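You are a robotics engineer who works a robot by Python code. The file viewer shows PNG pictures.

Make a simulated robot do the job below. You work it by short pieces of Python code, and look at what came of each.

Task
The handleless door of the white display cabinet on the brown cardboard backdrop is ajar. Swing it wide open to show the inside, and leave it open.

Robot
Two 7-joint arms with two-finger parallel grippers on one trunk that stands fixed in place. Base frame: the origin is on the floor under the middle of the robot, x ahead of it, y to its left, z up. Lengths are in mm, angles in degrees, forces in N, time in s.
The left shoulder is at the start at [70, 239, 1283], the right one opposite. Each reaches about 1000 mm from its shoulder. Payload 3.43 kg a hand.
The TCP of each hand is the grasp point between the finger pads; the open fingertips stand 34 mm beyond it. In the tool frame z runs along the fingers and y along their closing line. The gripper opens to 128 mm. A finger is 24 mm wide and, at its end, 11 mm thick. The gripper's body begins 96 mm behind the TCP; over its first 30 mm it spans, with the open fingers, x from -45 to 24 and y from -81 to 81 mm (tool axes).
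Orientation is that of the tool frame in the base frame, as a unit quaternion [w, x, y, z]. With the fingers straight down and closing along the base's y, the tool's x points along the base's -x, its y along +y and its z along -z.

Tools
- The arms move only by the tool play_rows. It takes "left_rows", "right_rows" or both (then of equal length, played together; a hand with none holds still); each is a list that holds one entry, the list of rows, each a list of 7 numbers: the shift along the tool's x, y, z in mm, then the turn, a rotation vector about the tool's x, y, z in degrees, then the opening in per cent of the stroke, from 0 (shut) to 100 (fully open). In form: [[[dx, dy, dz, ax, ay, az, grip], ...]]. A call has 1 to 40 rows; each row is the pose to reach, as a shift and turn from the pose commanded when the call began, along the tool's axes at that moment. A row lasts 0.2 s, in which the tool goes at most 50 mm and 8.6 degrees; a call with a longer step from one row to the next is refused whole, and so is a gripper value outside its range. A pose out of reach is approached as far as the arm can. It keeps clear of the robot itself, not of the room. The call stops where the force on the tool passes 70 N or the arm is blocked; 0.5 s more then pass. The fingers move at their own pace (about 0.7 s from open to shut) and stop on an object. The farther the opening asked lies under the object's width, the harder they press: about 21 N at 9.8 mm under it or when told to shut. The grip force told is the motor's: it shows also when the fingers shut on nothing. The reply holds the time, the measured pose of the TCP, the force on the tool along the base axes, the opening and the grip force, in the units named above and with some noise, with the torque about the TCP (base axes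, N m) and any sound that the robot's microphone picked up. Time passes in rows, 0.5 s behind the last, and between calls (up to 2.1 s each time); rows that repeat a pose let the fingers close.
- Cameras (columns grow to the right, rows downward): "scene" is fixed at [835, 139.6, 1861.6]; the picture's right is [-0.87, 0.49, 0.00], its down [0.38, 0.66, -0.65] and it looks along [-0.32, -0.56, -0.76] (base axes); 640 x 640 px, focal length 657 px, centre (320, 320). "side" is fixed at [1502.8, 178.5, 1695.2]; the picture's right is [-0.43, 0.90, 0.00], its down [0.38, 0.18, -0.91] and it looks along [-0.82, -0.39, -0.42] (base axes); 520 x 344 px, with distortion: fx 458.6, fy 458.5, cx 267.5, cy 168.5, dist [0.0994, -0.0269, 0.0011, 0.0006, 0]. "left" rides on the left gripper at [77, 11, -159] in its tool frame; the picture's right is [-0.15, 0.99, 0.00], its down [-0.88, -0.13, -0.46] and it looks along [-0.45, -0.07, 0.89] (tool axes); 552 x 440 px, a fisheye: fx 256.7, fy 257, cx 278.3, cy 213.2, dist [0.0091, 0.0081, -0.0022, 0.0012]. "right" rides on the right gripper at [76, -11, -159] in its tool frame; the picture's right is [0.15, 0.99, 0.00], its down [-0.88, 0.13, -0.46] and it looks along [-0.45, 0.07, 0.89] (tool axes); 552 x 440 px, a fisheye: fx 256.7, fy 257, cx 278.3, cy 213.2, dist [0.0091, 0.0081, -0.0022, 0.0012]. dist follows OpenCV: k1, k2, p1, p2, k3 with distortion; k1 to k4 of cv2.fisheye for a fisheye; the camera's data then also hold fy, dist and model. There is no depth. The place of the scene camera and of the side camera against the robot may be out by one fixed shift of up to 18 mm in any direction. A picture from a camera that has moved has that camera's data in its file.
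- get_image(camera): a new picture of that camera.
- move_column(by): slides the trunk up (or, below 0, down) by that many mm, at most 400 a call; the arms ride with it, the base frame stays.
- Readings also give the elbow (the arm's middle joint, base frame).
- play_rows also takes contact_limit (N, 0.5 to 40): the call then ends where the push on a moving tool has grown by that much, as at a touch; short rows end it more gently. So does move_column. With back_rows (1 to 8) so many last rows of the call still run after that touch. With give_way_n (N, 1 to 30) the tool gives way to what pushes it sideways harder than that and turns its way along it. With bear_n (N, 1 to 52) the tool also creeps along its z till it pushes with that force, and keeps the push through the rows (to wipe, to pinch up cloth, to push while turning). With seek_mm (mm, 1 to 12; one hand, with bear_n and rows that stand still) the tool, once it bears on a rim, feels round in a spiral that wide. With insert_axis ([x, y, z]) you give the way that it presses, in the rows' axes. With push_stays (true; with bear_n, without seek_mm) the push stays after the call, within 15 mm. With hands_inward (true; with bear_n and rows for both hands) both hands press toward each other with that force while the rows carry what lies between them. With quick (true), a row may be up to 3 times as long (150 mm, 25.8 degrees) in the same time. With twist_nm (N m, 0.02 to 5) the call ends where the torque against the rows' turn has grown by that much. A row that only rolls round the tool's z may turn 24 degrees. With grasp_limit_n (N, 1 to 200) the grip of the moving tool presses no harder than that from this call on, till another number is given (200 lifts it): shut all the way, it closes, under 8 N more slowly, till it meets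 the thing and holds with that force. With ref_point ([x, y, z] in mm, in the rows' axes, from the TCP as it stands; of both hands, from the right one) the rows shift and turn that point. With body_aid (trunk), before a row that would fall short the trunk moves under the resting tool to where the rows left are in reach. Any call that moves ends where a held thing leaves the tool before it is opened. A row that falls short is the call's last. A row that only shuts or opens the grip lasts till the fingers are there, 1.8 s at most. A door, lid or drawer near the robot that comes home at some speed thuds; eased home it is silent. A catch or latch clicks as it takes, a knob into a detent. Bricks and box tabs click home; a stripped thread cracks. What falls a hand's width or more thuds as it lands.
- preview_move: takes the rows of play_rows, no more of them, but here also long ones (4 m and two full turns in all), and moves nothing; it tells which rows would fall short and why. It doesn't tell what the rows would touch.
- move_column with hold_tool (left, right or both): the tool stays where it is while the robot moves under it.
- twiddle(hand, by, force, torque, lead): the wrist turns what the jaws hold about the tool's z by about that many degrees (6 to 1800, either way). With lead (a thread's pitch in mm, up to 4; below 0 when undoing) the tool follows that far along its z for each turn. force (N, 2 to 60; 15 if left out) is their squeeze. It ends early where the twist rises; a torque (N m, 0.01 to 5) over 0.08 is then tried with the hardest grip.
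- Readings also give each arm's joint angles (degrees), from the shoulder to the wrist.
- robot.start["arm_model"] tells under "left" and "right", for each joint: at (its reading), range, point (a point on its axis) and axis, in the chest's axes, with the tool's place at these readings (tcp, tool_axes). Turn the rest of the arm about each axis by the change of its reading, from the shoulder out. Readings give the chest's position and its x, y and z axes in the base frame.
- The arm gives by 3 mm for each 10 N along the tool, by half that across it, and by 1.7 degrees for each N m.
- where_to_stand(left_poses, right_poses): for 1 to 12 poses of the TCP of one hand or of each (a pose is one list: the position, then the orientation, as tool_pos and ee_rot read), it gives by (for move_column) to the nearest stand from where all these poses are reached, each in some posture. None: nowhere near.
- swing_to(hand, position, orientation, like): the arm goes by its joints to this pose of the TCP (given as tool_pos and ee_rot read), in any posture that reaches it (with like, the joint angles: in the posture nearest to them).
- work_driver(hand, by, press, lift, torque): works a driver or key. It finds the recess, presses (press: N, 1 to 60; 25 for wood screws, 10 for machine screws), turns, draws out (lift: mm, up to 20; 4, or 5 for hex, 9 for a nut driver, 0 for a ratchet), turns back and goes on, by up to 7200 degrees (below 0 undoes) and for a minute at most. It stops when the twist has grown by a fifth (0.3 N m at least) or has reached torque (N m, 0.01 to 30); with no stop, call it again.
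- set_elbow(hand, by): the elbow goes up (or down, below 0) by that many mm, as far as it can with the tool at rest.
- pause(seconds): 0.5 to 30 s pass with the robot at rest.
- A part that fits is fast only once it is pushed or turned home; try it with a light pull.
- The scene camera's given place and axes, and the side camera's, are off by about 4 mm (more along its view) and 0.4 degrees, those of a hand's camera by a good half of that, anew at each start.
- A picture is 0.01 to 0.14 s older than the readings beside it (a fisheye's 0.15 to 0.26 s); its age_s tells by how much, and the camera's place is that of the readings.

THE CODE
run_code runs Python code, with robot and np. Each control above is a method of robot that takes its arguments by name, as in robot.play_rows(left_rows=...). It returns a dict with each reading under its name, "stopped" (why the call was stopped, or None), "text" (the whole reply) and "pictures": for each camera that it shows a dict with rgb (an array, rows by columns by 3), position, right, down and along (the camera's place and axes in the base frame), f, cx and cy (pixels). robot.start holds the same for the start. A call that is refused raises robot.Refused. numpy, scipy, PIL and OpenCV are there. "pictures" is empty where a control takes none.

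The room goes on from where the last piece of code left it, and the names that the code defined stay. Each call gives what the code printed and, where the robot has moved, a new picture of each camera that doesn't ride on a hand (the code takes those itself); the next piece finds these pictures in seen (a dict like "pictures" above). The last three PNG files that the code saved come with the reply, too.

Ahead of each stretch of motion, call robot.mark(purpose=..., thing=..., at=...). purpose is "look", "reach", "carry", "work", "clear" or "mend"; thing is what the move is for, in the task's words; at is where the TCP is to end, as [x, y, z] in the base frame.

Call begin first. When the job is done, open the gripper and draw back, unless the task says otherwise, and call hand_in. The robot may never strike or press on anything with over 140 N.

Request:
begin()

```text
The code runs in /workdir/runs/start0.
time_s: 0.0
left_tool_pos: [522.6, 26.8, 1373.0]
left_ee_rot: [-0.001, 0.0, 1.0, 0.002]
left_wrist_force: [-0.9, -0.5, -0.3]
left_wrist_torque: [-0.02, 0.03, 0.03]
left_opening: 127.9
left_grasp_force: 0.0
left_joint angles: [112.8, 15.2, -69.3, 89.4, -66.1, 115.1, -96.3]
left_elbow: [453.9, 324.1, 1457.7]
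right_tool_pos: [487.5, -448.2, 1349.2]
right_ee_rot: [-0.001, 0.001, 1.0, 0.0]
right_wrist_force: [0.3, -0.1, 0.8]
right_wrist_torque: [-0.01, 0.03, 0.01]
right_opening: 127.9
right_grasp_force: 0.1
right_joint angles: [-13.4, 129.9, 27.1, 98.5, 129.5, -92.2, 23.8]
right_elbow: [165.0, -556.1, 1554.5]
trunk travel left (down, up): [-763.0, 177.0]
chest position: [4.9, -2.4, 1283.0]
chest axes: [[1.0, 0.0002, -0.0035], [-0.0002, 1.0, 0.0014], [0.0035, -0.0014, 1.0]]
at 0 s; pictures: scene, side
```

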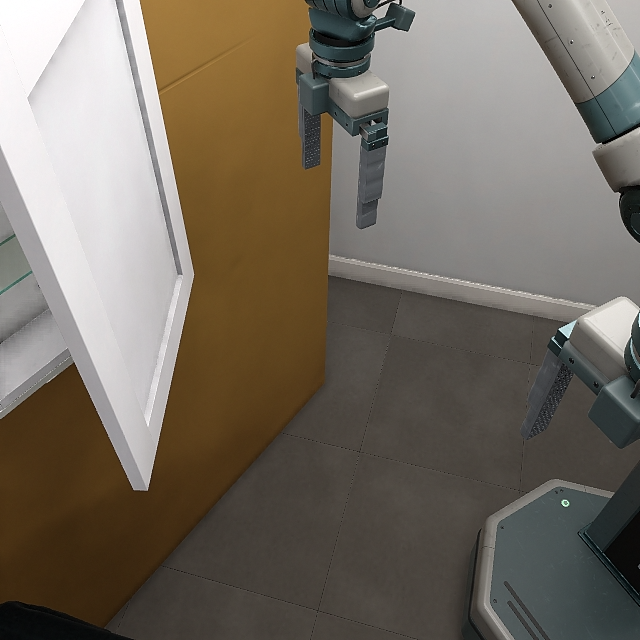

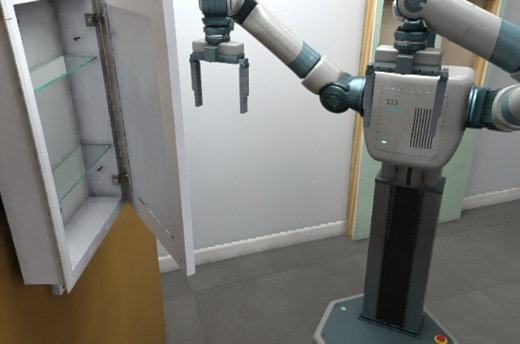

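```python
from PIL import Image
print(robot.start.keys())
print(robot.start['arm_model'])
P={}
for c in ['scene','side','left','right']:
    r=robot.get_image(camera=c)
    p=r['pictures'][c]; P[c]=p
    print(c,{k:v for k,v in p.items() if k!='rgb'})
Image.fromarray(P['side']['rgb']).resize((1560,1032),Image.BICUBIC).save('side.png')
Image.fromarray(P['left']['rgb']).resize((1104,880),Image.BICUBIC).save('left.png')
Image.fromarray(P['right']['rgb']).resize((1104,880),Image.BICUBIC).save('right.png')
```

```text
dict_keys(['stopped', 'text', 'time_s', 'left_tool_pos', 'left_ee_rot', 'left_wrist_force', 'left_wrist_torque', 'left_opening', 'left_grasp_force', 'left_joint angles', 'left_elbow', 'right_tool_pos', 'right_ee_rot', 'right_wrist_force', 'right_wrist_torque', 'right_opening', 'right_grasp_force', 'right_joint angles', 'right_elbow', 'trunk travel left (down, up)', 'chest position', 'chest axes', 'pictures', 'arm_model'])
{'left': {'at': [112.77, 15.17, -69.28, 89.36, -66.11, 115.12, -96.31], 'range': [[-66.0, 170.0], [-23.0, 147.0], [-147.0, 147.0], [2.0, 144.0], [-164.0, 164.0], [-115.0, 115.0], [-172.0, 172.0]], 'point': [[65.5, 165.1, 0.4], [65.5, 241.3, 0.2], [179.7, 275.0, 48.6], [449.0, 324.2, 175.2], [488.4, 236.2, 233.3], [510.7, 30.4, 331.0], [511.0, 30.3, 276.0]], 'axis': [[0.0, -1.0, 0.0014], [-0.3902, 0.0013, 0.9207], [-0.8886, -0.2622, -0.3763], [0.4502, -0.3426, -0.8246], [-0.0972, 0.8991, -0.4267], [0.9939, 0.1102, 0.0058], [-0.0061, 0.0019, 1.0]], 'slides': [False, False, False, False, False, False, False], 'tcp': [512.1, 30.0, 95.0], 'tool_axes': [[-1.0, -0.0004, -0.0061], [-0.0004, 1.0, -0.0019], [0.0061, -0.0019, -1.0]]}, 'right': {'at': [-13.41, 129.95, 27.13, 98.5, 129.53, -92.16, 23.82], 'range': [[-66.0, 170.0], [-23.0, 147.0], [-147.0,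 147.0], [2.0, 144.0], [-164.0, 164.0], [-115.0, 115.0], [-172.0, 172.0]], 'point': [[65.5, -161.4, 0.8], [65.5, -237.6, 0.9], [84.3, -336.0, 81.4], [159.2, -556.1, 273.7], [266.9, -536.0, 299.1], [476.2, -443.7, 308.9], [476.5, -443.8, 253.9]], 'axis': [[0.0, -1.0, 0.0014], [-0.9736, 0.0003, 0.2284], [0.1467, -0.7657, 0.6262], [-0.2881, 0.5725, 0.7676], [0.9142, 0.403, 0.0426], [0.4032, -0.9151, 0.0046], [0.0064, -0.0022, -1.0]], 'slides': [False, False, False, False, False, False, False], 'tcp': [477.7, -444.2, 72.9], 'tool_axes': [[-1.0, 0.0007, -0.0064], [0.0007, 1.0, -0.0022], [0.0064, -0.0022, -1.0]]}}
scene {'position': array([ 835. ,  139.6, 1861.6]), 'right': array([-0.8697,  0.4936,  0.    ]), 'down': array([ 0.376 ,  0.6626, -0.6477]), 'along': array([-0.3197, -0.5634, -0.7619]), 'f': 656.9, 'cx': 320.0, 'cy': 320.0, 'age_s': 0.126}
side {'position': array([1502.8,  178.5, 1695.2]), 'right': array([-0.4256,  0.9049,  0.    ]), 'down': array([ 0.3801,  0.1788, -0.9075]), 'along': array([-0.8212, -0.3862, -0.4201]), 'f': 458.6, 'cx': 267.5, 'cy': 168.5, 'fy': 458.5, 'dist': array([ 0.0994, -0.0269,  0.0011,  0.0006,  0.    ]), 'model': 'radial', 'age_s': 0.121}
left {'position': array([ 445.4,   37. , 1533.5]), 'right': array([ 1.453e-01,  9.894e-01, -5.000e-04]), 'down': array([ 0.8811, -0.1292,  0.4551]), 'along': array([ 0.4501, -0.0665, -0.8905]), 'f': 256.7, 'cx': 278.3, 'cy': 213.2, 'fy': 257.0, 'dist': array([ 0.0091,  0.0081, -0.0022,  0.0012]), 'model': 'fisheye', 'age_s': 0.233}
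right {'position': array([ 410.6, -459.7, 1508.8]), 'right': array([-1.453e-01,  9.894e-01,  9.000e-04]), 'down': array([0.8807, 0.1289, 0.4557]), 'along': array([ 0.4507,  0.067 , -0.8901]), 'f': 256.7, 'cx': 278.3, 'cy': 213.2, 'fy': 257.0, 'dist': array([ 0.0091,  0.0081, -0.0022,  0.0012]), 'model': 'fisheye', 'age_s': 0.22}
at 0 s; pictures: side.png, left.png, right.png
```

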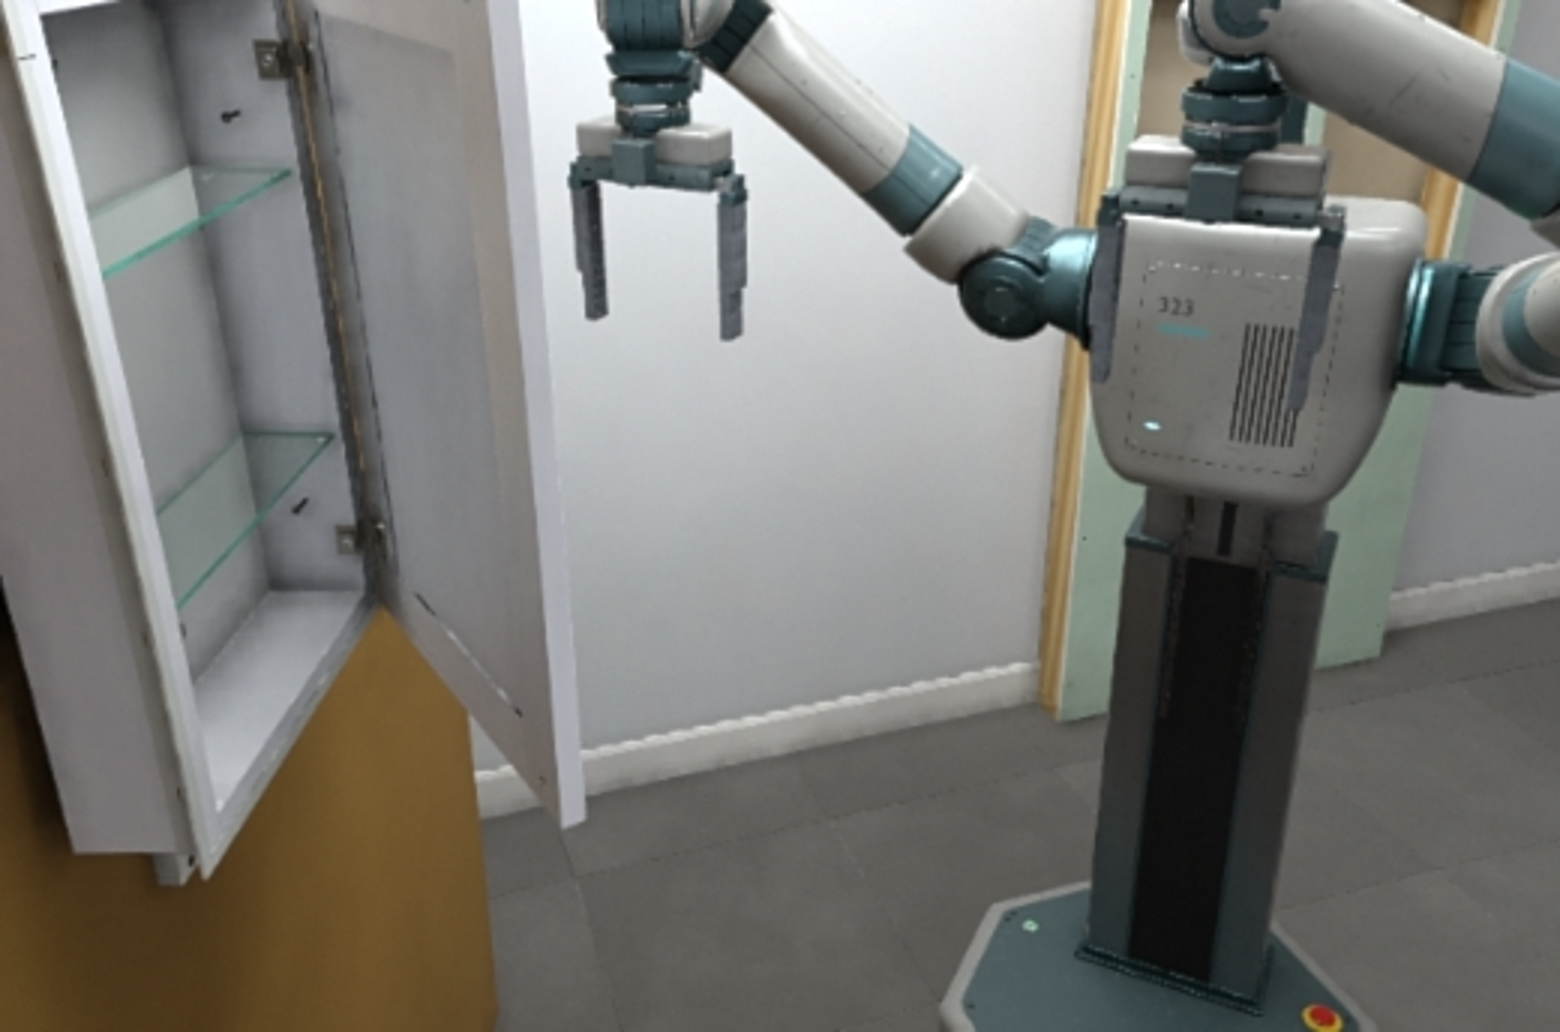

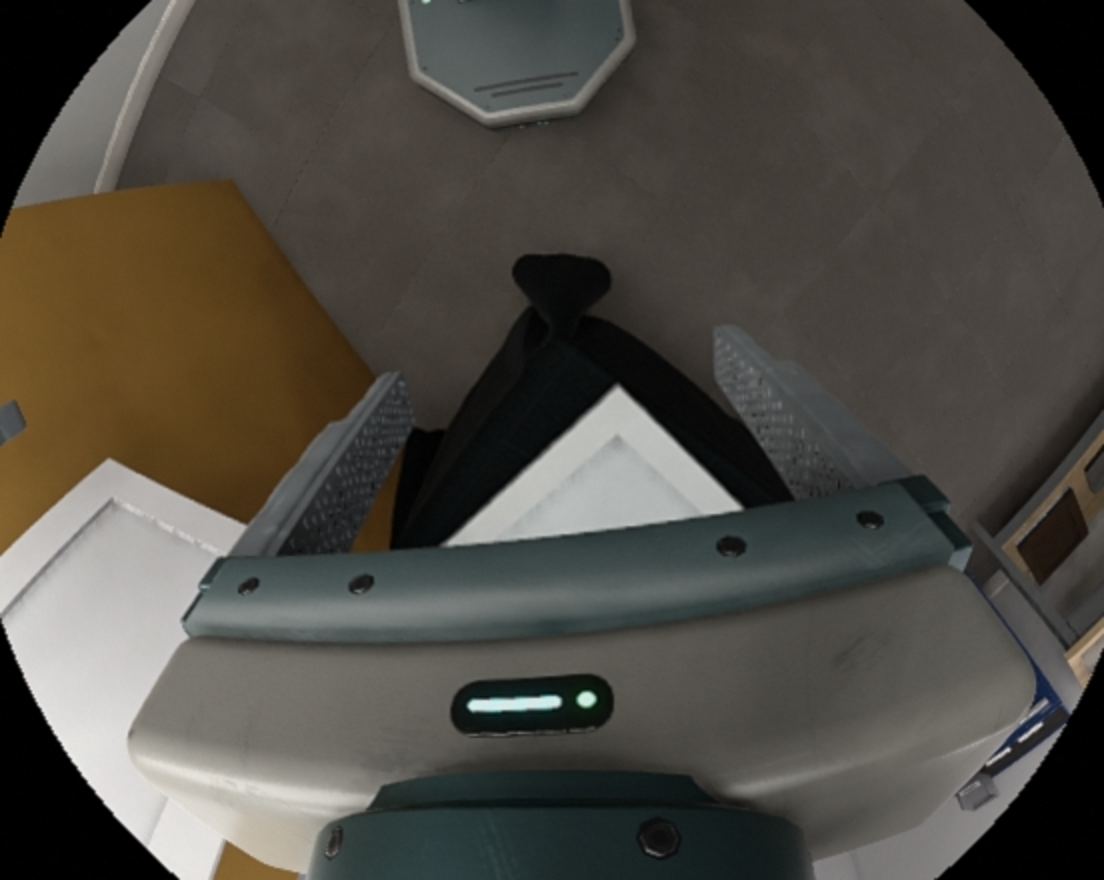

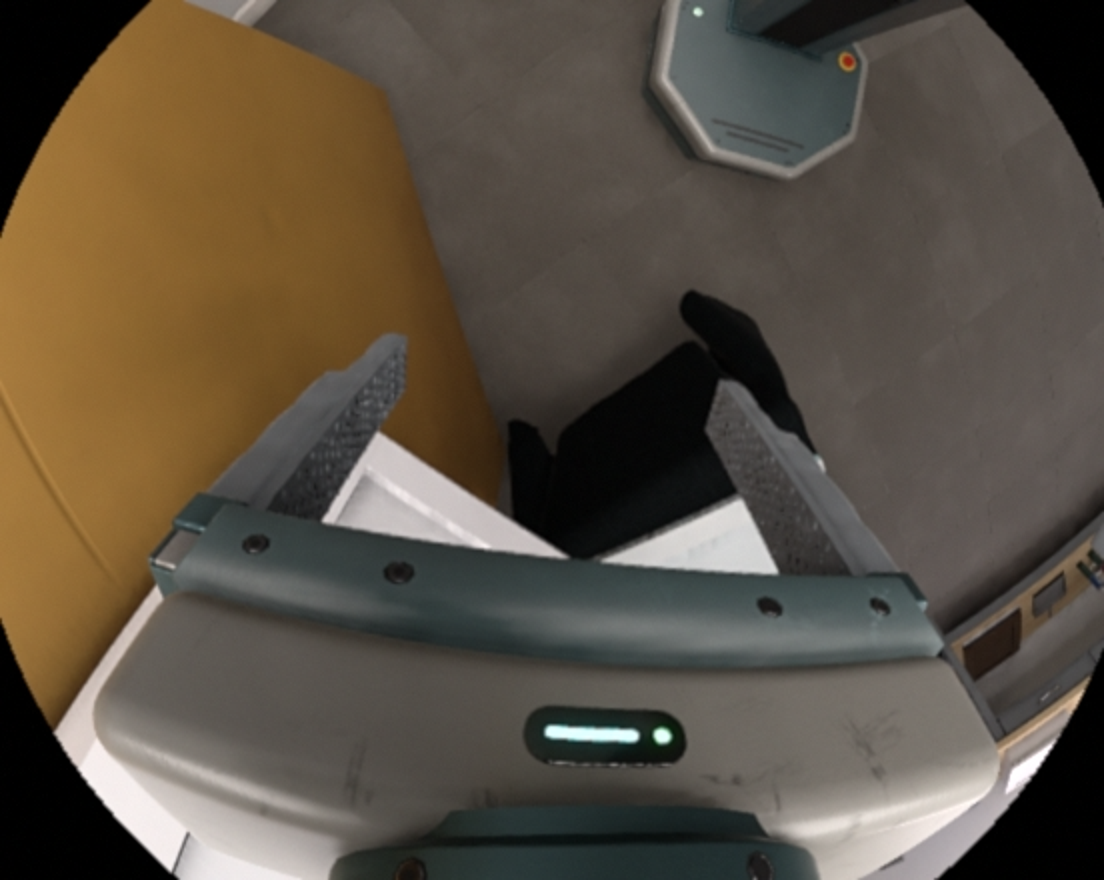

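```python
import cv2
def ray(p,u,v):
    f=p['f']; fy=p.get('fy',f)
    K=np.array([[f,0,p['cx']],[0,fy,p['cy']],[0,0,1.]])
    pt=np.array([[[u,v]]],float)
    m=p.get('model')
    if m=='fisheye': x,y=cv2.fisheye.undistortPoints(pt,K,np.array(p['dist'],float)).ravel()
    elif m=='radial': x,y=cv2.undistortPoints(pt,K,np.array(p['dist'],float)).ravel()
    else: x,y=(u-p['cx'])/f,(v-p['cy'])/fy
    d=x*np.array(p['right'])+y*np.array(p['down'])+np.array(p['along'])
    return np.array(p['position'],float),d/np.linalg.norm(d)
def proj(p,X):
    X=np.atleast_2d(np.array(X,float))-p['position']
    c=np.stack([X@p['right'],X@p['down'],X@p['along']],1)
    f=p['f']; fy=p.get('fy',f)
    K=np.array([[f,0,p['cx']],[0,fy,p['cy']],[0,0,1.]])
    m=p.get('model')
    if m=='fisheye':
        r=np.hypot(c[:,0],c[:,1]); th=np.arctan2(r,c[:,2]); k=p['dist']
        td=th*(1+k[0]*th**2+k[1]*th**4+k[2]*th**6+k[3]*th**8)
        return np.stack([p['cx']+f*td*c[:,0]/r,p['cy']+fy*td*c[:,1]/r],1)
    d=np.array(p['dist'],float) if m=='radial' else np.zeros(5)
    return cv2.projectPoints(c,np.zeros(3),np.zeros(3),K,d)[0].reshape(-1,2)
def tri(obs):
    A=np.zeros((3,3));b=np.zeros(3);rs=[]
    for p,u,v in obs:
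        o,d=ray(p,u,v); M=np.eye(3)-np.outer(d,d); A+=M;b+=M@o; rs.append((o,d))
    X=np.linalg.solve(A,b)
    return X,[round(float(np.linalg.norm(np.cross(X-o,d))),1) for o,d in rs]
def atz(p,u,v,z):
    o,d=ray(p,u,v); return o+d*(z-o[2])/d[2]
def crop(p,x0,y0,x1,y1,s,name,gamma=1):
    a=p['rgb'][y0:y1,x0:x1].astype(float)/255
    im=Image.fromarray((a**gamma*255).astype(np.uint8)).resize(((x1-x0)*s,(y1-y0)*s),Image.BICUBIC); im.save(name)
crop(P['scene'],0,200,260,520,4,'a.png',1.5)
crop(P['side'],0,150,220,320,6,'b.png')
crop(P['scene'],0,0,640,640,2,'c.png',0.8)
```

```text
at 0 s; pictures: a.png, b.png, c.png
```

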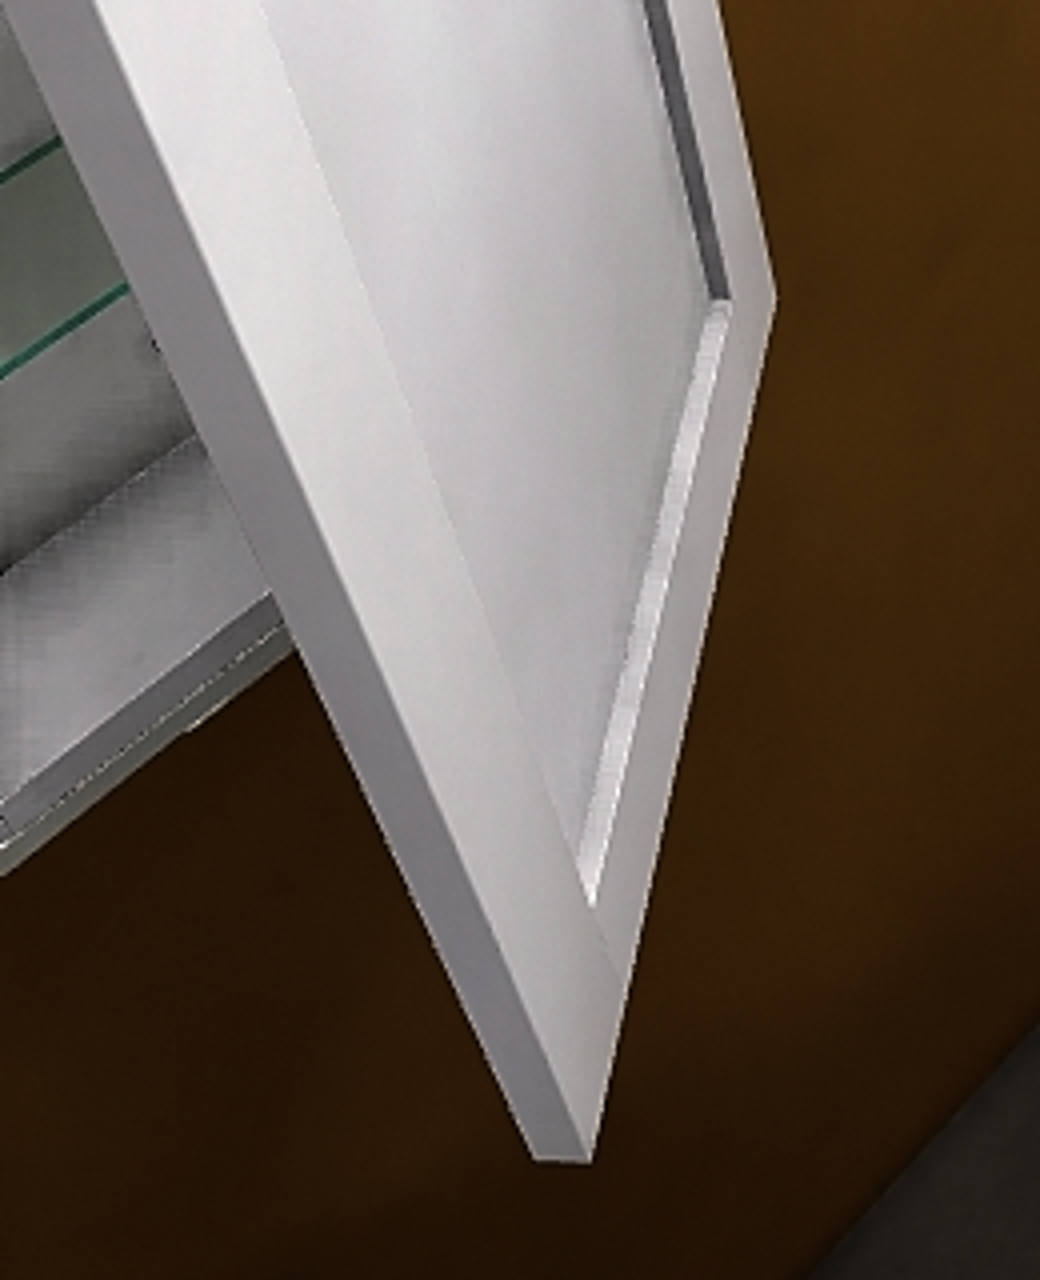

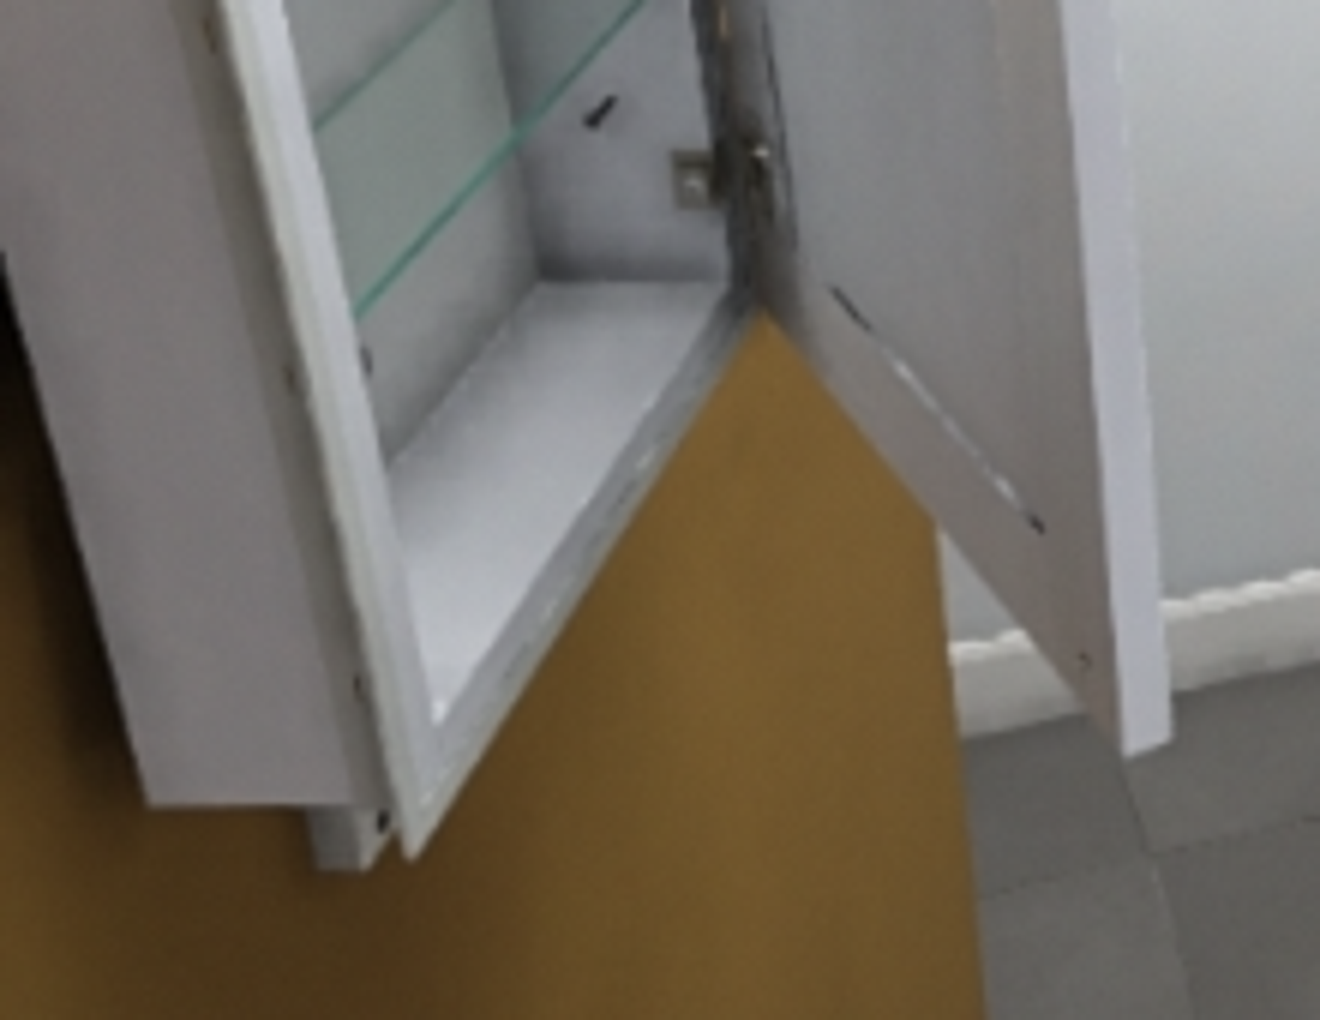

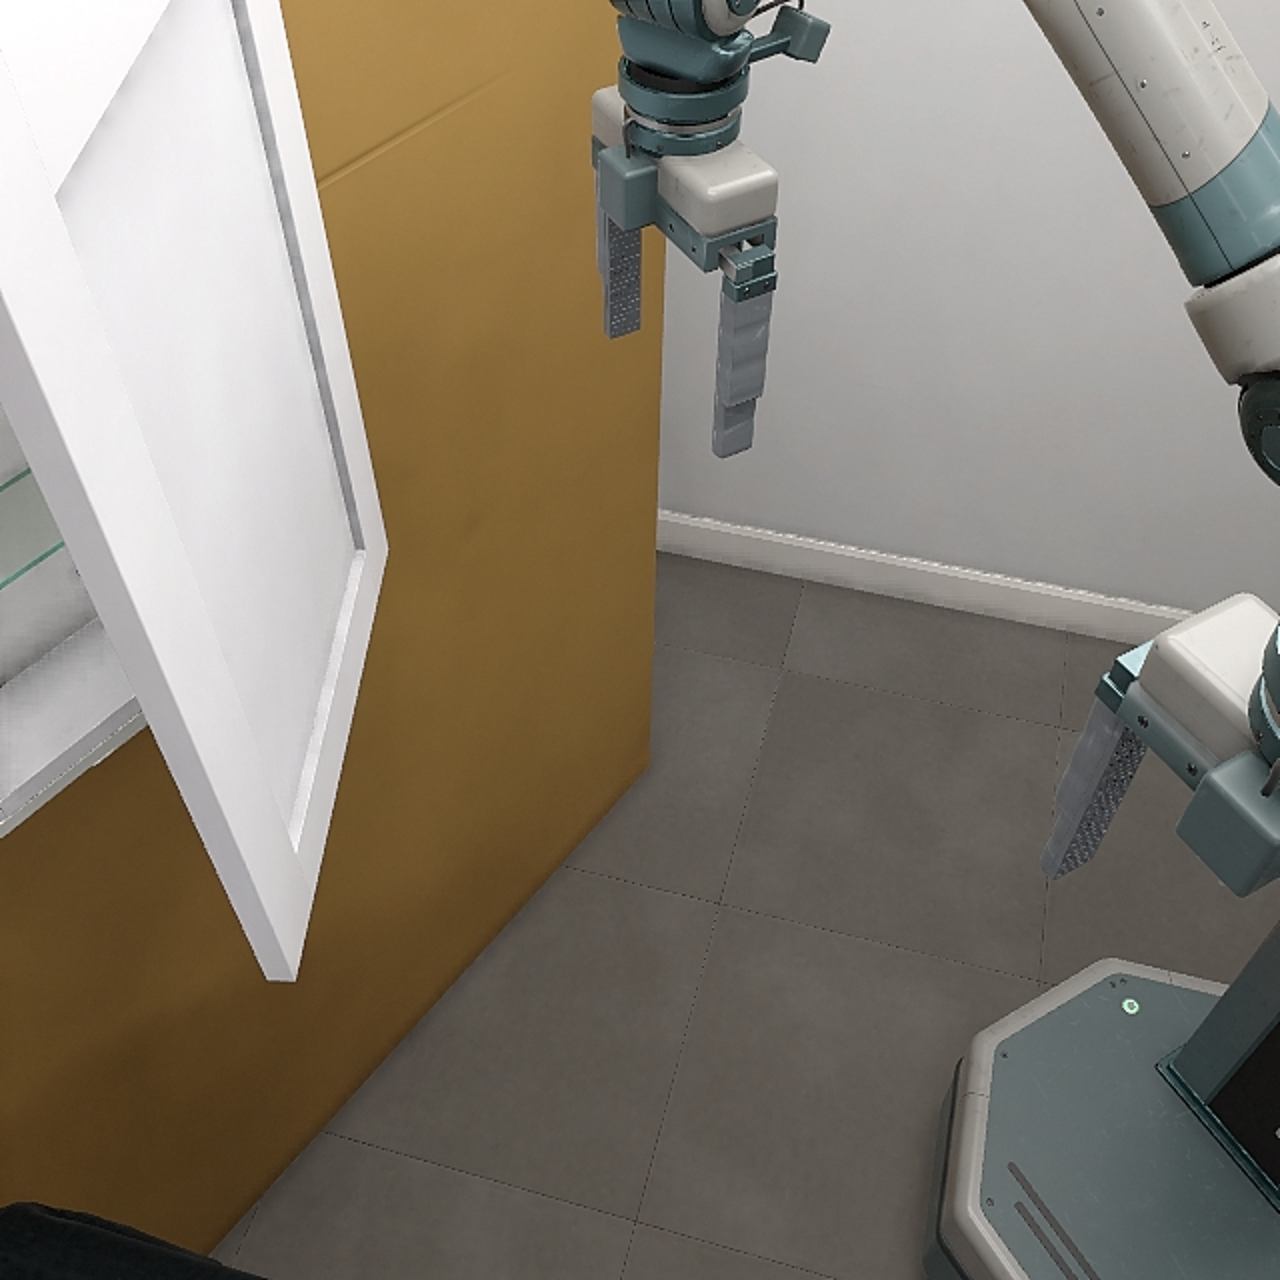

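```python
S,D,L,R=P['scene'],P['side'],P['left'],P['right']
np.set_printoptions(precision=1,suppress=True)
def s4(x,y): return (S,x/4-.375,200+y/4-.375)
def d6(x,y): return (D,x/6-.42,150+y/6-.42)
def d3(x,y): return (D,x/3-.33,y/3-.33)
def h2(p,x,y): return (p,x/2-.25,y/2-.25)
print('free outer',tri([s4(591,1163),d6(1171,741)]))
print('free inner',tri([s4(534,1161),d6(1125,757)]))
print('hinge outer',tri([s4(777,298),h2(L,109,458),h2(R,379,432)]))
print('hinge outer LR',tri([h2(L,109,458),h2(R,379,432)]))
print('panel corner',tri([s4(731,301),h2(L,113,498),h2(R,371,464)]))
print('panel corner LR',tri([h2(L,113,498),h2(R,371,464)]))
print('rt finger -y',tri([h2(S,624,335),d3(596,319)]))
print('rt finger +y',tri([h2(S,732,452),d3(731,338)]))
print('lt finger -y',tri([h2(S,1058,870),d3(1100,380)]))
print('backdrop floor',atz(S,325,383,0),atz(S,106,626,0), atz(*h2(R,385,92),0),atz(*h2(L,231,181),0))
for z in [1085,1100,1115]:
  print(z,'cab front far',atz(*d6(411,862),z),'near hinge',atz(*d6(765,312),z), 'scene edge',atz(*s4(0,880),z),atz(*s4(298,650),z))
print('chair panel',tri([h2(L,618,384),h2(R,738,497)]))
print('chair arm',tri([h2(L,560,256),h2(R,692,292)]))
```

```text
free outer (array([ 840.7, -303.5, 1074.9]), [1.8, 1.8])
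free inner (array([ 856.4, -312.3, 1076.2]), [1.7, 1.7])
hinge outer (array([ 639. , -597.7, 1101.4]), [10.1, 14.5, 8.6])
hinge outer LR (array([ 630.7, -587.3, 1108.9]), [9.8, 9.8])
panel corner (array([ 668.6, -592.7, 1124.7]), [1.5, 2.5, 1.5])
panel corner LR (array([ 670.9, -594.9, 1122.3]), [1.5, 1.5])
rt finger -y (array([ 482.4, -508.1, 1318.8]), [3.4, 3.4])
rt finger +y (array([ 483.6, -368.4, 1321.1]), [2.8, 2.8])
lt finger -y (array([ 522.3,  -34.7, 1345.8]), [2.8, 2.8])
backdrop floor [ 179.3 -981.2    0. ] [1077.9 -587.7    0. ] [ 184.3 -988.2    0. ] [ 182.1 -993.9    0. ]
1085 cab front far [1005.  -489.1 1085. ] near hinge [ 666. -637. 1085.] scene edge [ 980.8 -495.7 1085. ] [ 863.9 -542.5 1085. ]
1100 cab front far [1017.2 -472.7 1100. ] near hinge [ 686.6 -617.  1100. ] scene edge [ 978.  -483.4 1100. ] [ 863.4 -529.3 1100. ]
1115 cab front far [1029.5 -456.3 1115. ] near hinge [ 707.2 -596.9 1115. ] scene edge [ 975.2 -471.2 1115. ] [ 862.8 -516.1 1115. ]
chair panel (array([934.9,  76.3, 555.3]), [74.8, 74.8])
chair arm (array([671.4,  12.2, -68. ]), [1.2, 1.2])
at 0 s; pictures: none, as the robot has not moved
```

```python
off=np.array([3,-9,-6.])
def corr(p):
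    q=dict(p); q['position']=np.array(p['position'])+off; return q
S,D=corr(P['scene']),corr(P['side'])
fo=tri([s4(591,1163),d6(1171,741)])[0]; fi=tri([s4(534,1161),d6(1125,757)])[0]
z0=fo[2]
print(fo,fi)
print('hinge outer',atz(*s4(777,298),z0),atz(*h2(L,109,458),z0),atz(*h2(R,379,432),z0),tri([s4(777,298),h2(L,109,458)]))
print('panel corner',tri([s4(731,301),h2(L,113,498),h2(R,371,464)]))
print('R bottom edge',atz(*h2(R,570,556),z0),'L',atz(*h2(L,246,524),z0))
print('inner bottom edge',atz(*d6(765,312),z0),atz(*d6(937,520),z0))
for z in [1060,1070,1080,1090]:
  print(z,'cab front far',atz(*d6(411,862),z),'near hinge',atz(*d6(765,312),z), 'scene edge',atz(*s4(0,880),z),atz(*s4(298,650),z))
print('backdrop floor',atz(S,325,383,0),atz(S,106,626,0))
# door plane; top of the panel
ho=atz(*s4(777,298),z0)
u=(fo-ho);W=np.linalg.norm(u);u/=W;n=np.array([-u[1],u[0],0]);print(W,u*1000,np.degrees(np.arctan2(u[1],u[0])))
def onplane(p,a,b,X0,n):
    o,d=ray(p,a,b); return o+d*((X0-o)@n)/(d@n)
print('panel top corner',onplane(S,28,97,fo,n),'panel bottom', onplane(*s4(595,910),fo,n))
print('free edge top in side',onplane(*d3(517,0),fo,u),onplane(*d3(485,0),fo,u))
print('hinges',onplane(*d3(300,55),fi,n),onplane(*d3(378,535),fi,n))
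crop(D,60,0,180,230,6,'a.png',0.7)
crop(L,0,0,552,440,2,'b.png',0.5)
crop(R,0,0,552,440,2,'c.png',0.5)
```

```text
[ 843.7 -312.5 1068.9] [ 859.4 -321.3 1070.2]
hinge outer [ 641.5 -642.7 1068.9] [ 636.8 -636.5 1068.9] [ 665.  -603.2 1068.9] (array([ 640. , -649.5, 1060.8]), [0.9, 0.9])
panel corner (array([ 671.1, -595.5, 1122.6]), [1.2, 1.2, 2.0])
R bottom edge [ 793.4 -388.3 1068.9] L [ 762.9 -424.5 1068.9]
inner bottom edge [ 655.2 -659.5 1068.9] [ 762.7 -479.7 1068.9]
1060 cab front far [ 992.5 -518.9 1060. ] near hinge [ 643.  -671.4 1060. ] scene edge [ 987.4 -520.3 1060. ] [ 867.6 -568.2 1060. ]
1070 cab front far [1000.7 -508.  1070. ] near hinge [ 656.7 -658.1 1070. ] scene edge [ 985.5 -512.1 1070. ] [ 867.3 -559.4 1070. ]
1080 cab front far [1008.8 -497.  1080. ] near hinge [ 670.4 -644.7 1080. ] scene edge [ 983.6 -503.9 1080. ] [ 866.9 -550.6 1080. ]
1090 cab front far [1017.  -486.1 1090. ] near hinge [ 684.1 -631.3 1090. ] scene edge [ 981.7 -495.7 1090. ] [ 866.5 -541.8 1090. ]
backdrop floor [ 184.4 -986.6    0. ] [1080.1 -594.4    0. ]
387.2019751071889 [522.2 852.8   0. ] 58.52220224828539
panel top corner [ 807.7 -371.2 1585.7] panel bottom [ 811.6 -365.  1119.8]
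free edge top in side [ 844.9 -313.2 1620.3] [ 860.3 -322.6 1621. ]
hinges [ 652. -660. 1551.] [ 658.6 -649.2 1145.1]
at 0 s; pictures: a.png, b.png, c.png
```

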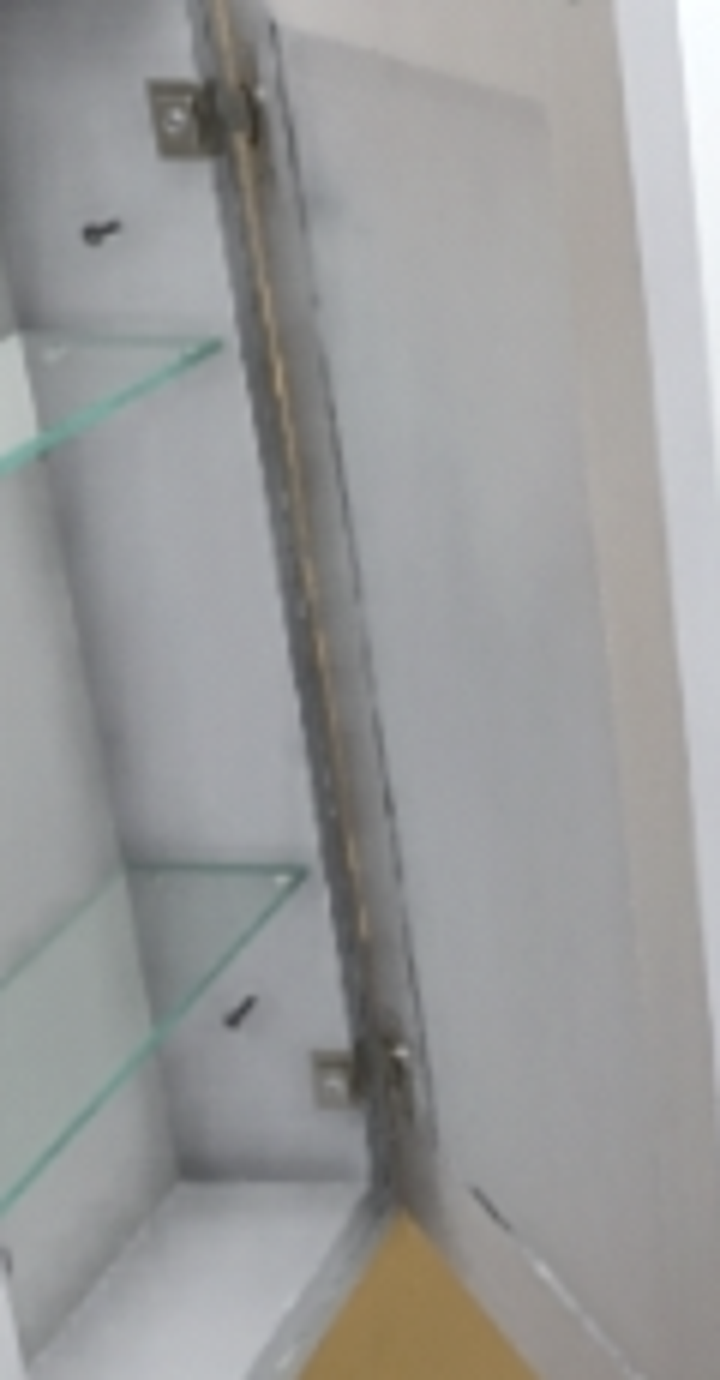

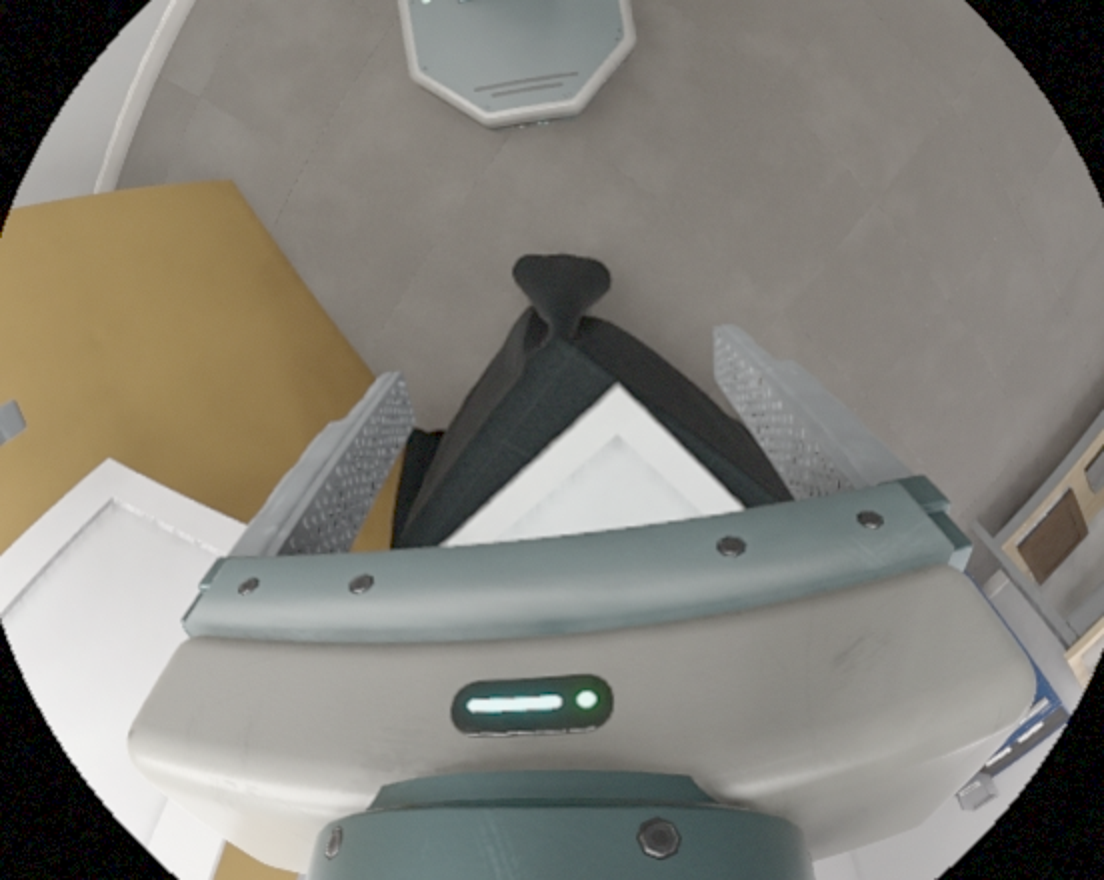

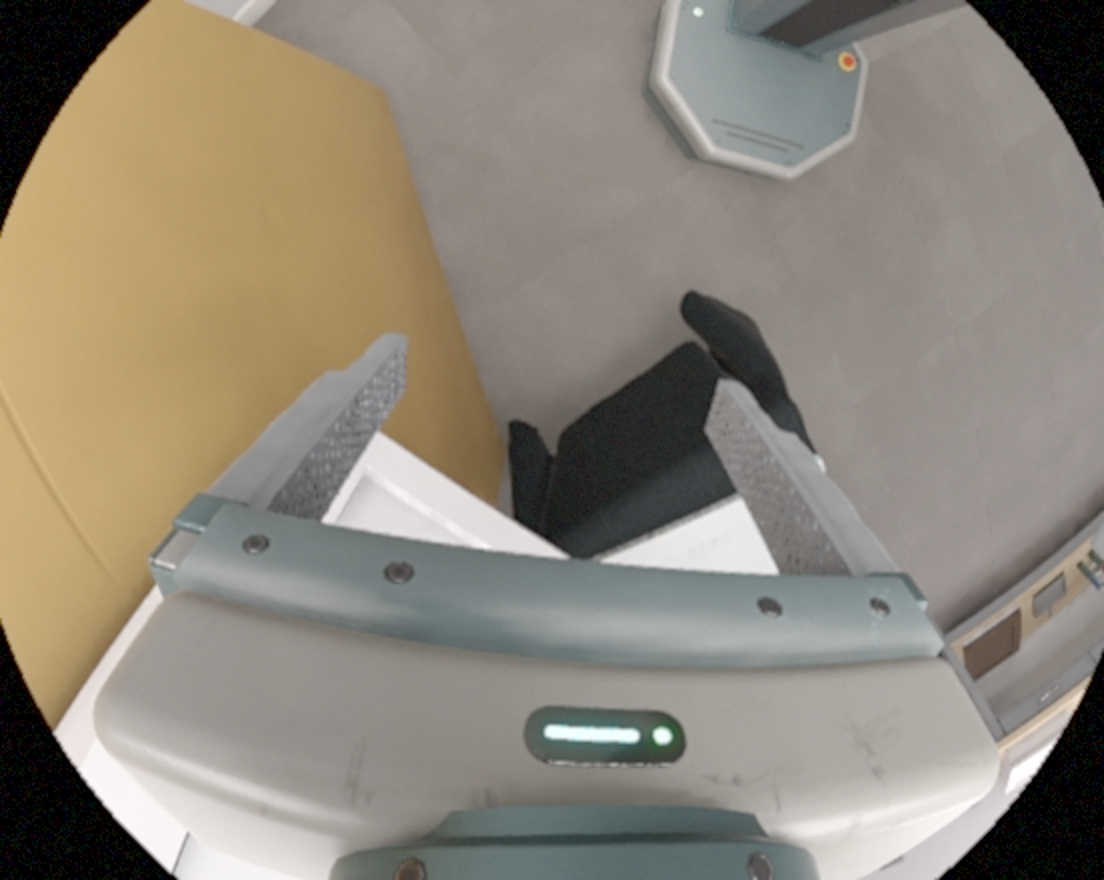

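```python
from scipy.spatial.transform import Rotation as Ro, Slerp
from scipy.optimize import least_squares
st=robot.start
AM=st['arm_model']['right']
chest=np.array(st['chest position']); CA=np.array(st['chest axes']).T
lo,hi=np.array(AM['range']).T
def fk(q,ch=None):
    ch=chest if ch is None else ch
    Rm=np.eye(3);t=np.zeros(3);pts=[]
    for i in range(7):
        p=np.array(AM['point'][i]);a=np.array(AM['axis'][i]);a=a/np.linalg.norm(a)
        pts.append(Rm@p+t)
        Ri=Ro.from_rotvec(a*np.radians(q[i]-AM['at'][i])).as_matrix()
        t=t+Rm@(p-Ri@p);Rm=Rm@Ri
    pts.append(Rm@np.array(AM['tcp'])+t)
    return (CA@np.array(pts).T).T+ch, CA@Rm@np.array(AM['tool_axes']).T
q0=np.array(st['right_joint angles'])
print(fk(q0)[0], np.round(fk(q0)[1],3).tolist())
def toolR(phi,pitch=0):
    a,b=np.radians([phi,pitch])
    z=np.array([np.cos(a)*np.cos(b),np.sin(a)*np.cos(b),-np.sin(b)])
    y=np.array([-np.sin(a),np.cos(a),0]); return np.stack([np.cross(y,z),y,z],1)
def quat(Rm):
    x,y,z,w=Ro.from_matrix(Rm).as_quat(); return [float(w),float(x),float(y),float(z)]
def q2R(q): return Ro.from_quat([q[1],q[2],q[3],q[0]]).as_matrix()
def ik(p,Rm,qi,w=0.02,ch=None):
    def f(q):
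        pts,Rr=fk(q,ch)
        return np.r_[pts[-1]-p,np.degrees(Ro.from_matrix(Rr@Rm.T).as_rotvec())*4,w*(q-qi)]
    s=least_squares(f,np.clip(qi,lo+.1,hi-.1),bounds=(lo,hi)); return s.x,np.linalg.norm(s.fun[:6])
for e in [2,10,20,30,40,120,130,144]:
    q=q0.copy();q[3]=e;pts=fk(q)[0];print(e,np.linalg.norm(pts[5]-pts[1]))
def rows_for(p0,R0,poses):
    return [[*map(float,R0.T@(np.array(p)-p0)),*map(float,np.degrees(Ro.from_matrix(R0.T@Rm).as_rotvec())),float(g)] for p,Rm,g in poses]
p0=np.array(st['right_tool_pos']);R0=q2R(st['right_ee_rot'])
for phi in [-65,-75,-85,-95]:
    Rm=toolR(phi); tcp=np.array([859,-321,1330])-Rm[:,1]*50+Rm[:,2]*0
    r=robot.preview_move(right_rows=[rows_for(p0,R0,[([620,-300,1330],toolR(-40,40),100),(tcp-Rm[:,2]*70,Rm,100),(tcp,Rm,100)])])
    print(phi,tcp,r['text'])
print(r.keys())
```

```text
[[  70.4 -163.8 1283.3]
 [  70.5 -240.  1283.3]
 [  89.5 -338.6 1363.6]
 [ 165.1 -559.1 1555.1]
 [ 272.9 -539.1 1580.1]
 [ 482.2 -446.9 1589.4]
 [ 482.3 -446.9 1534.4]
 [ 482.7 -447.1 1353.4]] [[-1.0, 0.001, 0.002], [0.001, 1.0, -0.001], [-0.002, -0.001, -1.0]]
2 766.0870892707552
10 767.877128622298
20 764.9294092047841
30 756.2442471634721
40 741.8906786743635
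120 446.1463188848734
130 391.37794820625527
144 310.9509488809192
-65 [ 813.7 -342.1 1330. ] right hand would fall short: row 2, 3 (row 2: joint 2, 6 at its end (1 is at the shoulder); short by 114.0 mm and 33.0 degrees; another posture of the arm reaches the last pose; with body_aid the robot looks for a place from which the rows are in reach)
-75 [ 810.7 -333.9 1330. ] right hand would fall short: row 2, 3 (row 2: joint 2, 6 at its end (1 is at the shoulder); short by 133.0 mm and 40.0 degrees; another posture of the arm reaches the last pose; with body_aid the robot looks for a place from which the rows are in reach)
-85 [ 809.2 -325.4 1330. ] right hand would fall short: row 2, 3 (row 2: joint 2, 6 at its end (1 is at the shoulder); short by 151.0 mm and 48.0 degrees; another posture of the arm reaches the last pose; with body_aid the robot looks for a place from which the rows are in reach)
-95 [ 809.2 -316.6 1330. ] right hand would fall short: row 2, 3 (row 2: joint 2, 6 at its end (1 is at the shoulder); short by 168.0 mm and 56.0 degrees; no clear posture reaches the last pose from here; it does with the tool turned by [21.0, -2.0, 21.0] degrees about the base axes; with body_aid the robot looks for a place from which the rows are in reach)
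dict_keys(['stopped', 'text', 'right hand would fall short', 'pictures'])
at 0 s; pictures: scene, side
```

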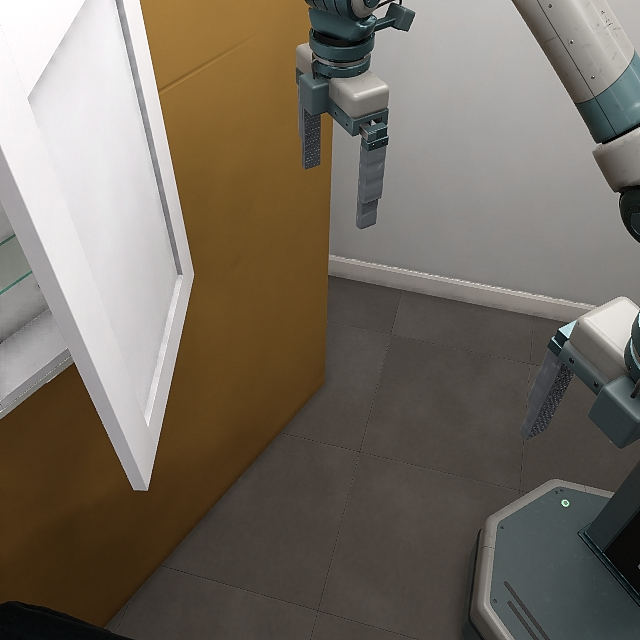

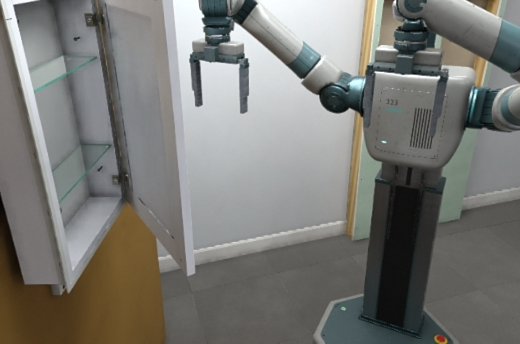

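```python
H=np.array([650.,-653.,0]); A0=58.5
def Rz(a): return Ro.from_euler('z',a,degrees=True).as_matrix()
def doorpt(X,a): return H+Rz(a-A0)@(np.array(X,float)-H)
rng=np.random.default_rng(0)
def sols(p,Rm,n=60):
    out=[]
    for k in range(n):
        q,e=ik(p,Rm,rng.uniform(lo,hi),w=0.001)
        if e<0.5: out.append(q)
    return out
Z=1190
for a,phi in [(58.5,-72),(95,-72),(135,-72)]:
    Rm=toolR(phi); c=doorpt([859.4,-321.3,Z],a); tcp=c-Rm[:,1]*25
    print(a,phi,tcp)
    ss=sols(tcp,Rm)
    ss.sort(key=lambda q:np.linalg.norm(q-q0))
    for q in ss[:14]: print('  ',q,'elbow',fk(q)[0][3],'margin',np.minimum(q-lo,hi-q).min().round())
print('table', tri([h2(L,560,338),h2(R,724,430)]))
for z in [700,750,800,850,900]:
    print(z,atz(*h2(L,618,384),z),atz(*h2(L,445,545),z),'|',atz(*h2(R,738,497),z),atz(*h2(R,605,562),z))
```

```text
58.5 -72 [ 835.6 -329.  1190. ]
   [  71.9   10.5  -63.8   54.4  -30.4 -109.9   82.6] elbow [ 480.4 -289.  1164.3] margin 5.0
   [  71.8   10.4  -63.6   54.4  -30.6 -109.8   82.5] elbow [ 480.3 -288.7 1163.8] margin 5.0
   [  79.6   12.7  -83.3   54.4   -9.8 -113.3   92.6] elbow [ 489.2 -302.4 1210.1] margin 2.0
   [  67.6    7.8  -51.9   54.4  -42.6 -106.2   77.3] elbow [ 473.9 -272.9 1139. ] margin 9.0
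   [  65.3    5.8  -44.7   54.4  -49.9 -103.4   74.5] elbow [ 469.6 -260.3 1125.4] margin 12.0
   [  91.2   11.1 -112.2   54.4   21.2 -111.8  108.3] elbow [ 496.9 -293.  1280.3] margin 3.0
   [ 62.7   2.8 -35.5  54.4 -58.9 -99.3  71.6] elbow [ 463.9 -241.6 1110.6] margin 16.0
   [ 62.4   2.2 -33.9  54.4 -60.4 -98.6  71.1] elbow [ 462.9 -238.1 1108.4] margin 16.0
   [ 61.9   1.5 -32.1  54.4 -62.2 -97.7  70.6] elbow [ 461.8 -234.  1106. ] margin 17.0
   [ 61.6   0.9 -30.4  54.4 -63.8 -96.9  70.2] elbow [ 460.8 -230.2 1103.9] margin 18.0
   [ 61.5   0.9 -30.4  54.4 -63.8 -96.9  70.2] elbow [ 460.8 -230.1 1103.9] margin 18.0
   [ 61.4   0.7 -29.8  54.4 -64.4 -96.6  70.1] elbow [ 460.4 -228.7 1103.1] margin 18.0
   [ 61.2   0.3 -28.9  54.4 -65.3 -96.1  69.8] elbow [ 459.8 -226.5 1102. ] margin 19.0
   [  98.5    6.6 -132.5   54.4   42.5 -106.2  117.8] elbow [ 497.4 -265.4 1324.5] margin 9.0
95 -72 [ 597.2 -269.5 1190. ]
   [  39.4    3.   -36.2  109.1  -82.8 -115.    38.1] elbow [ 362.9 -243.2  968.5] margin 0.0
   [  39.4    3.   -36.2  109.1  -82.8 -115.    38.1] elbow [ 362.9 -243.2  968.5] margin 0.0
   [  39.4    3.   -36.2  109.1  -82.8 -115.    38.1] elbow [ 362.9 -243.2  968.5] margin 0.0
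   [  39.     2.6  -35.6  109.1  -83.2 -114.3   38. ] elbow [ 361.2 -240.   967. ] margin 1.0
   [  35.6   -2.8  -29.5  109.1  -87.5 -106.4   37.3] elbow [ 342.2 -202.7  952.6] margin 9.0
   [  33.6   -6.6  -25.5  109.1  -90.1 -101.2   37.2] elbow [ 329.9 -176.8  946.7] margin 14.0
   [ 32.9  -8.2 -23.9 109.1 -91.3 -98.9  37.2] elbow [ 324.8 -165.7  945.1] margin 15.0
   [ 31.5 -11.7 -20.5 109.1 -93.6 -94.3  37.4] elbow [ 314.3 -142.1  943.3] margin 11.0
   [ 30.3 -14.8 -17.5 109.1 -95.7 -90.2  37.8] elbow [ 305.2 -120.7  943.8] margin 8.0
   [ 29.6 -17.1 -15.5 109.1 -97.2 -87.3  38.1] elbow [ 299.1 -105.8  945.2] margin 6.0
   [  28.4  -22.1  -10.9  109.1 -100.5  -81.    39.1] elbow [286.3 -73.2 951.4] margin 1.0
   [  28.3  -22.5  -10.5  109.1 -100.8  -80.4   39.2] elbow [285.3 -70.4 952.1] margin 0.0
   [  28.2  -23.   -10.1  109.1 -101.1  -79.8   39.3] elbow [284.2 -67.3 953. ] margin 0.0
   [  28.2  -23.   -10.1  109.1 -101.1  -79.8   39.3] elbow [284.2 -67.3 953. ] margin 0.0
135 -72 [ 352.6 -379.7 1190. ]
table (array([798.8, -17.1, 546.8]), [51.1, 51.1])
700 [798.4  93.1 700. ] [1113.  -304.5  700. ] | [923.6 -17.3 700. ] [1121.5 -252.6  700. ]
750 [777.3  89.7 750. ] [1073. -284.  750.] | [891.9 -44.6 750. ] [1077.6 -265.4  750. ]
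800 [756.1  86.4 800. ] [1032.9 -263.5  800. ] | [860.1 -72.  800. ] [1033.6 -278.2  800. ]
850 [734.9  83.  850. ] [ 992.9 -243.   850. ] | [828.4 -99.3 850. ] [ 989.7 -291.   850. ]
900 [713.7  79.6 900. ] [ 952.8 -222.6  900. ] | [ 796.7 -126.7  900. ] [ 945.7 -303.8  900. ]
at 0 s; pictures: none, as the robot has not moved
```

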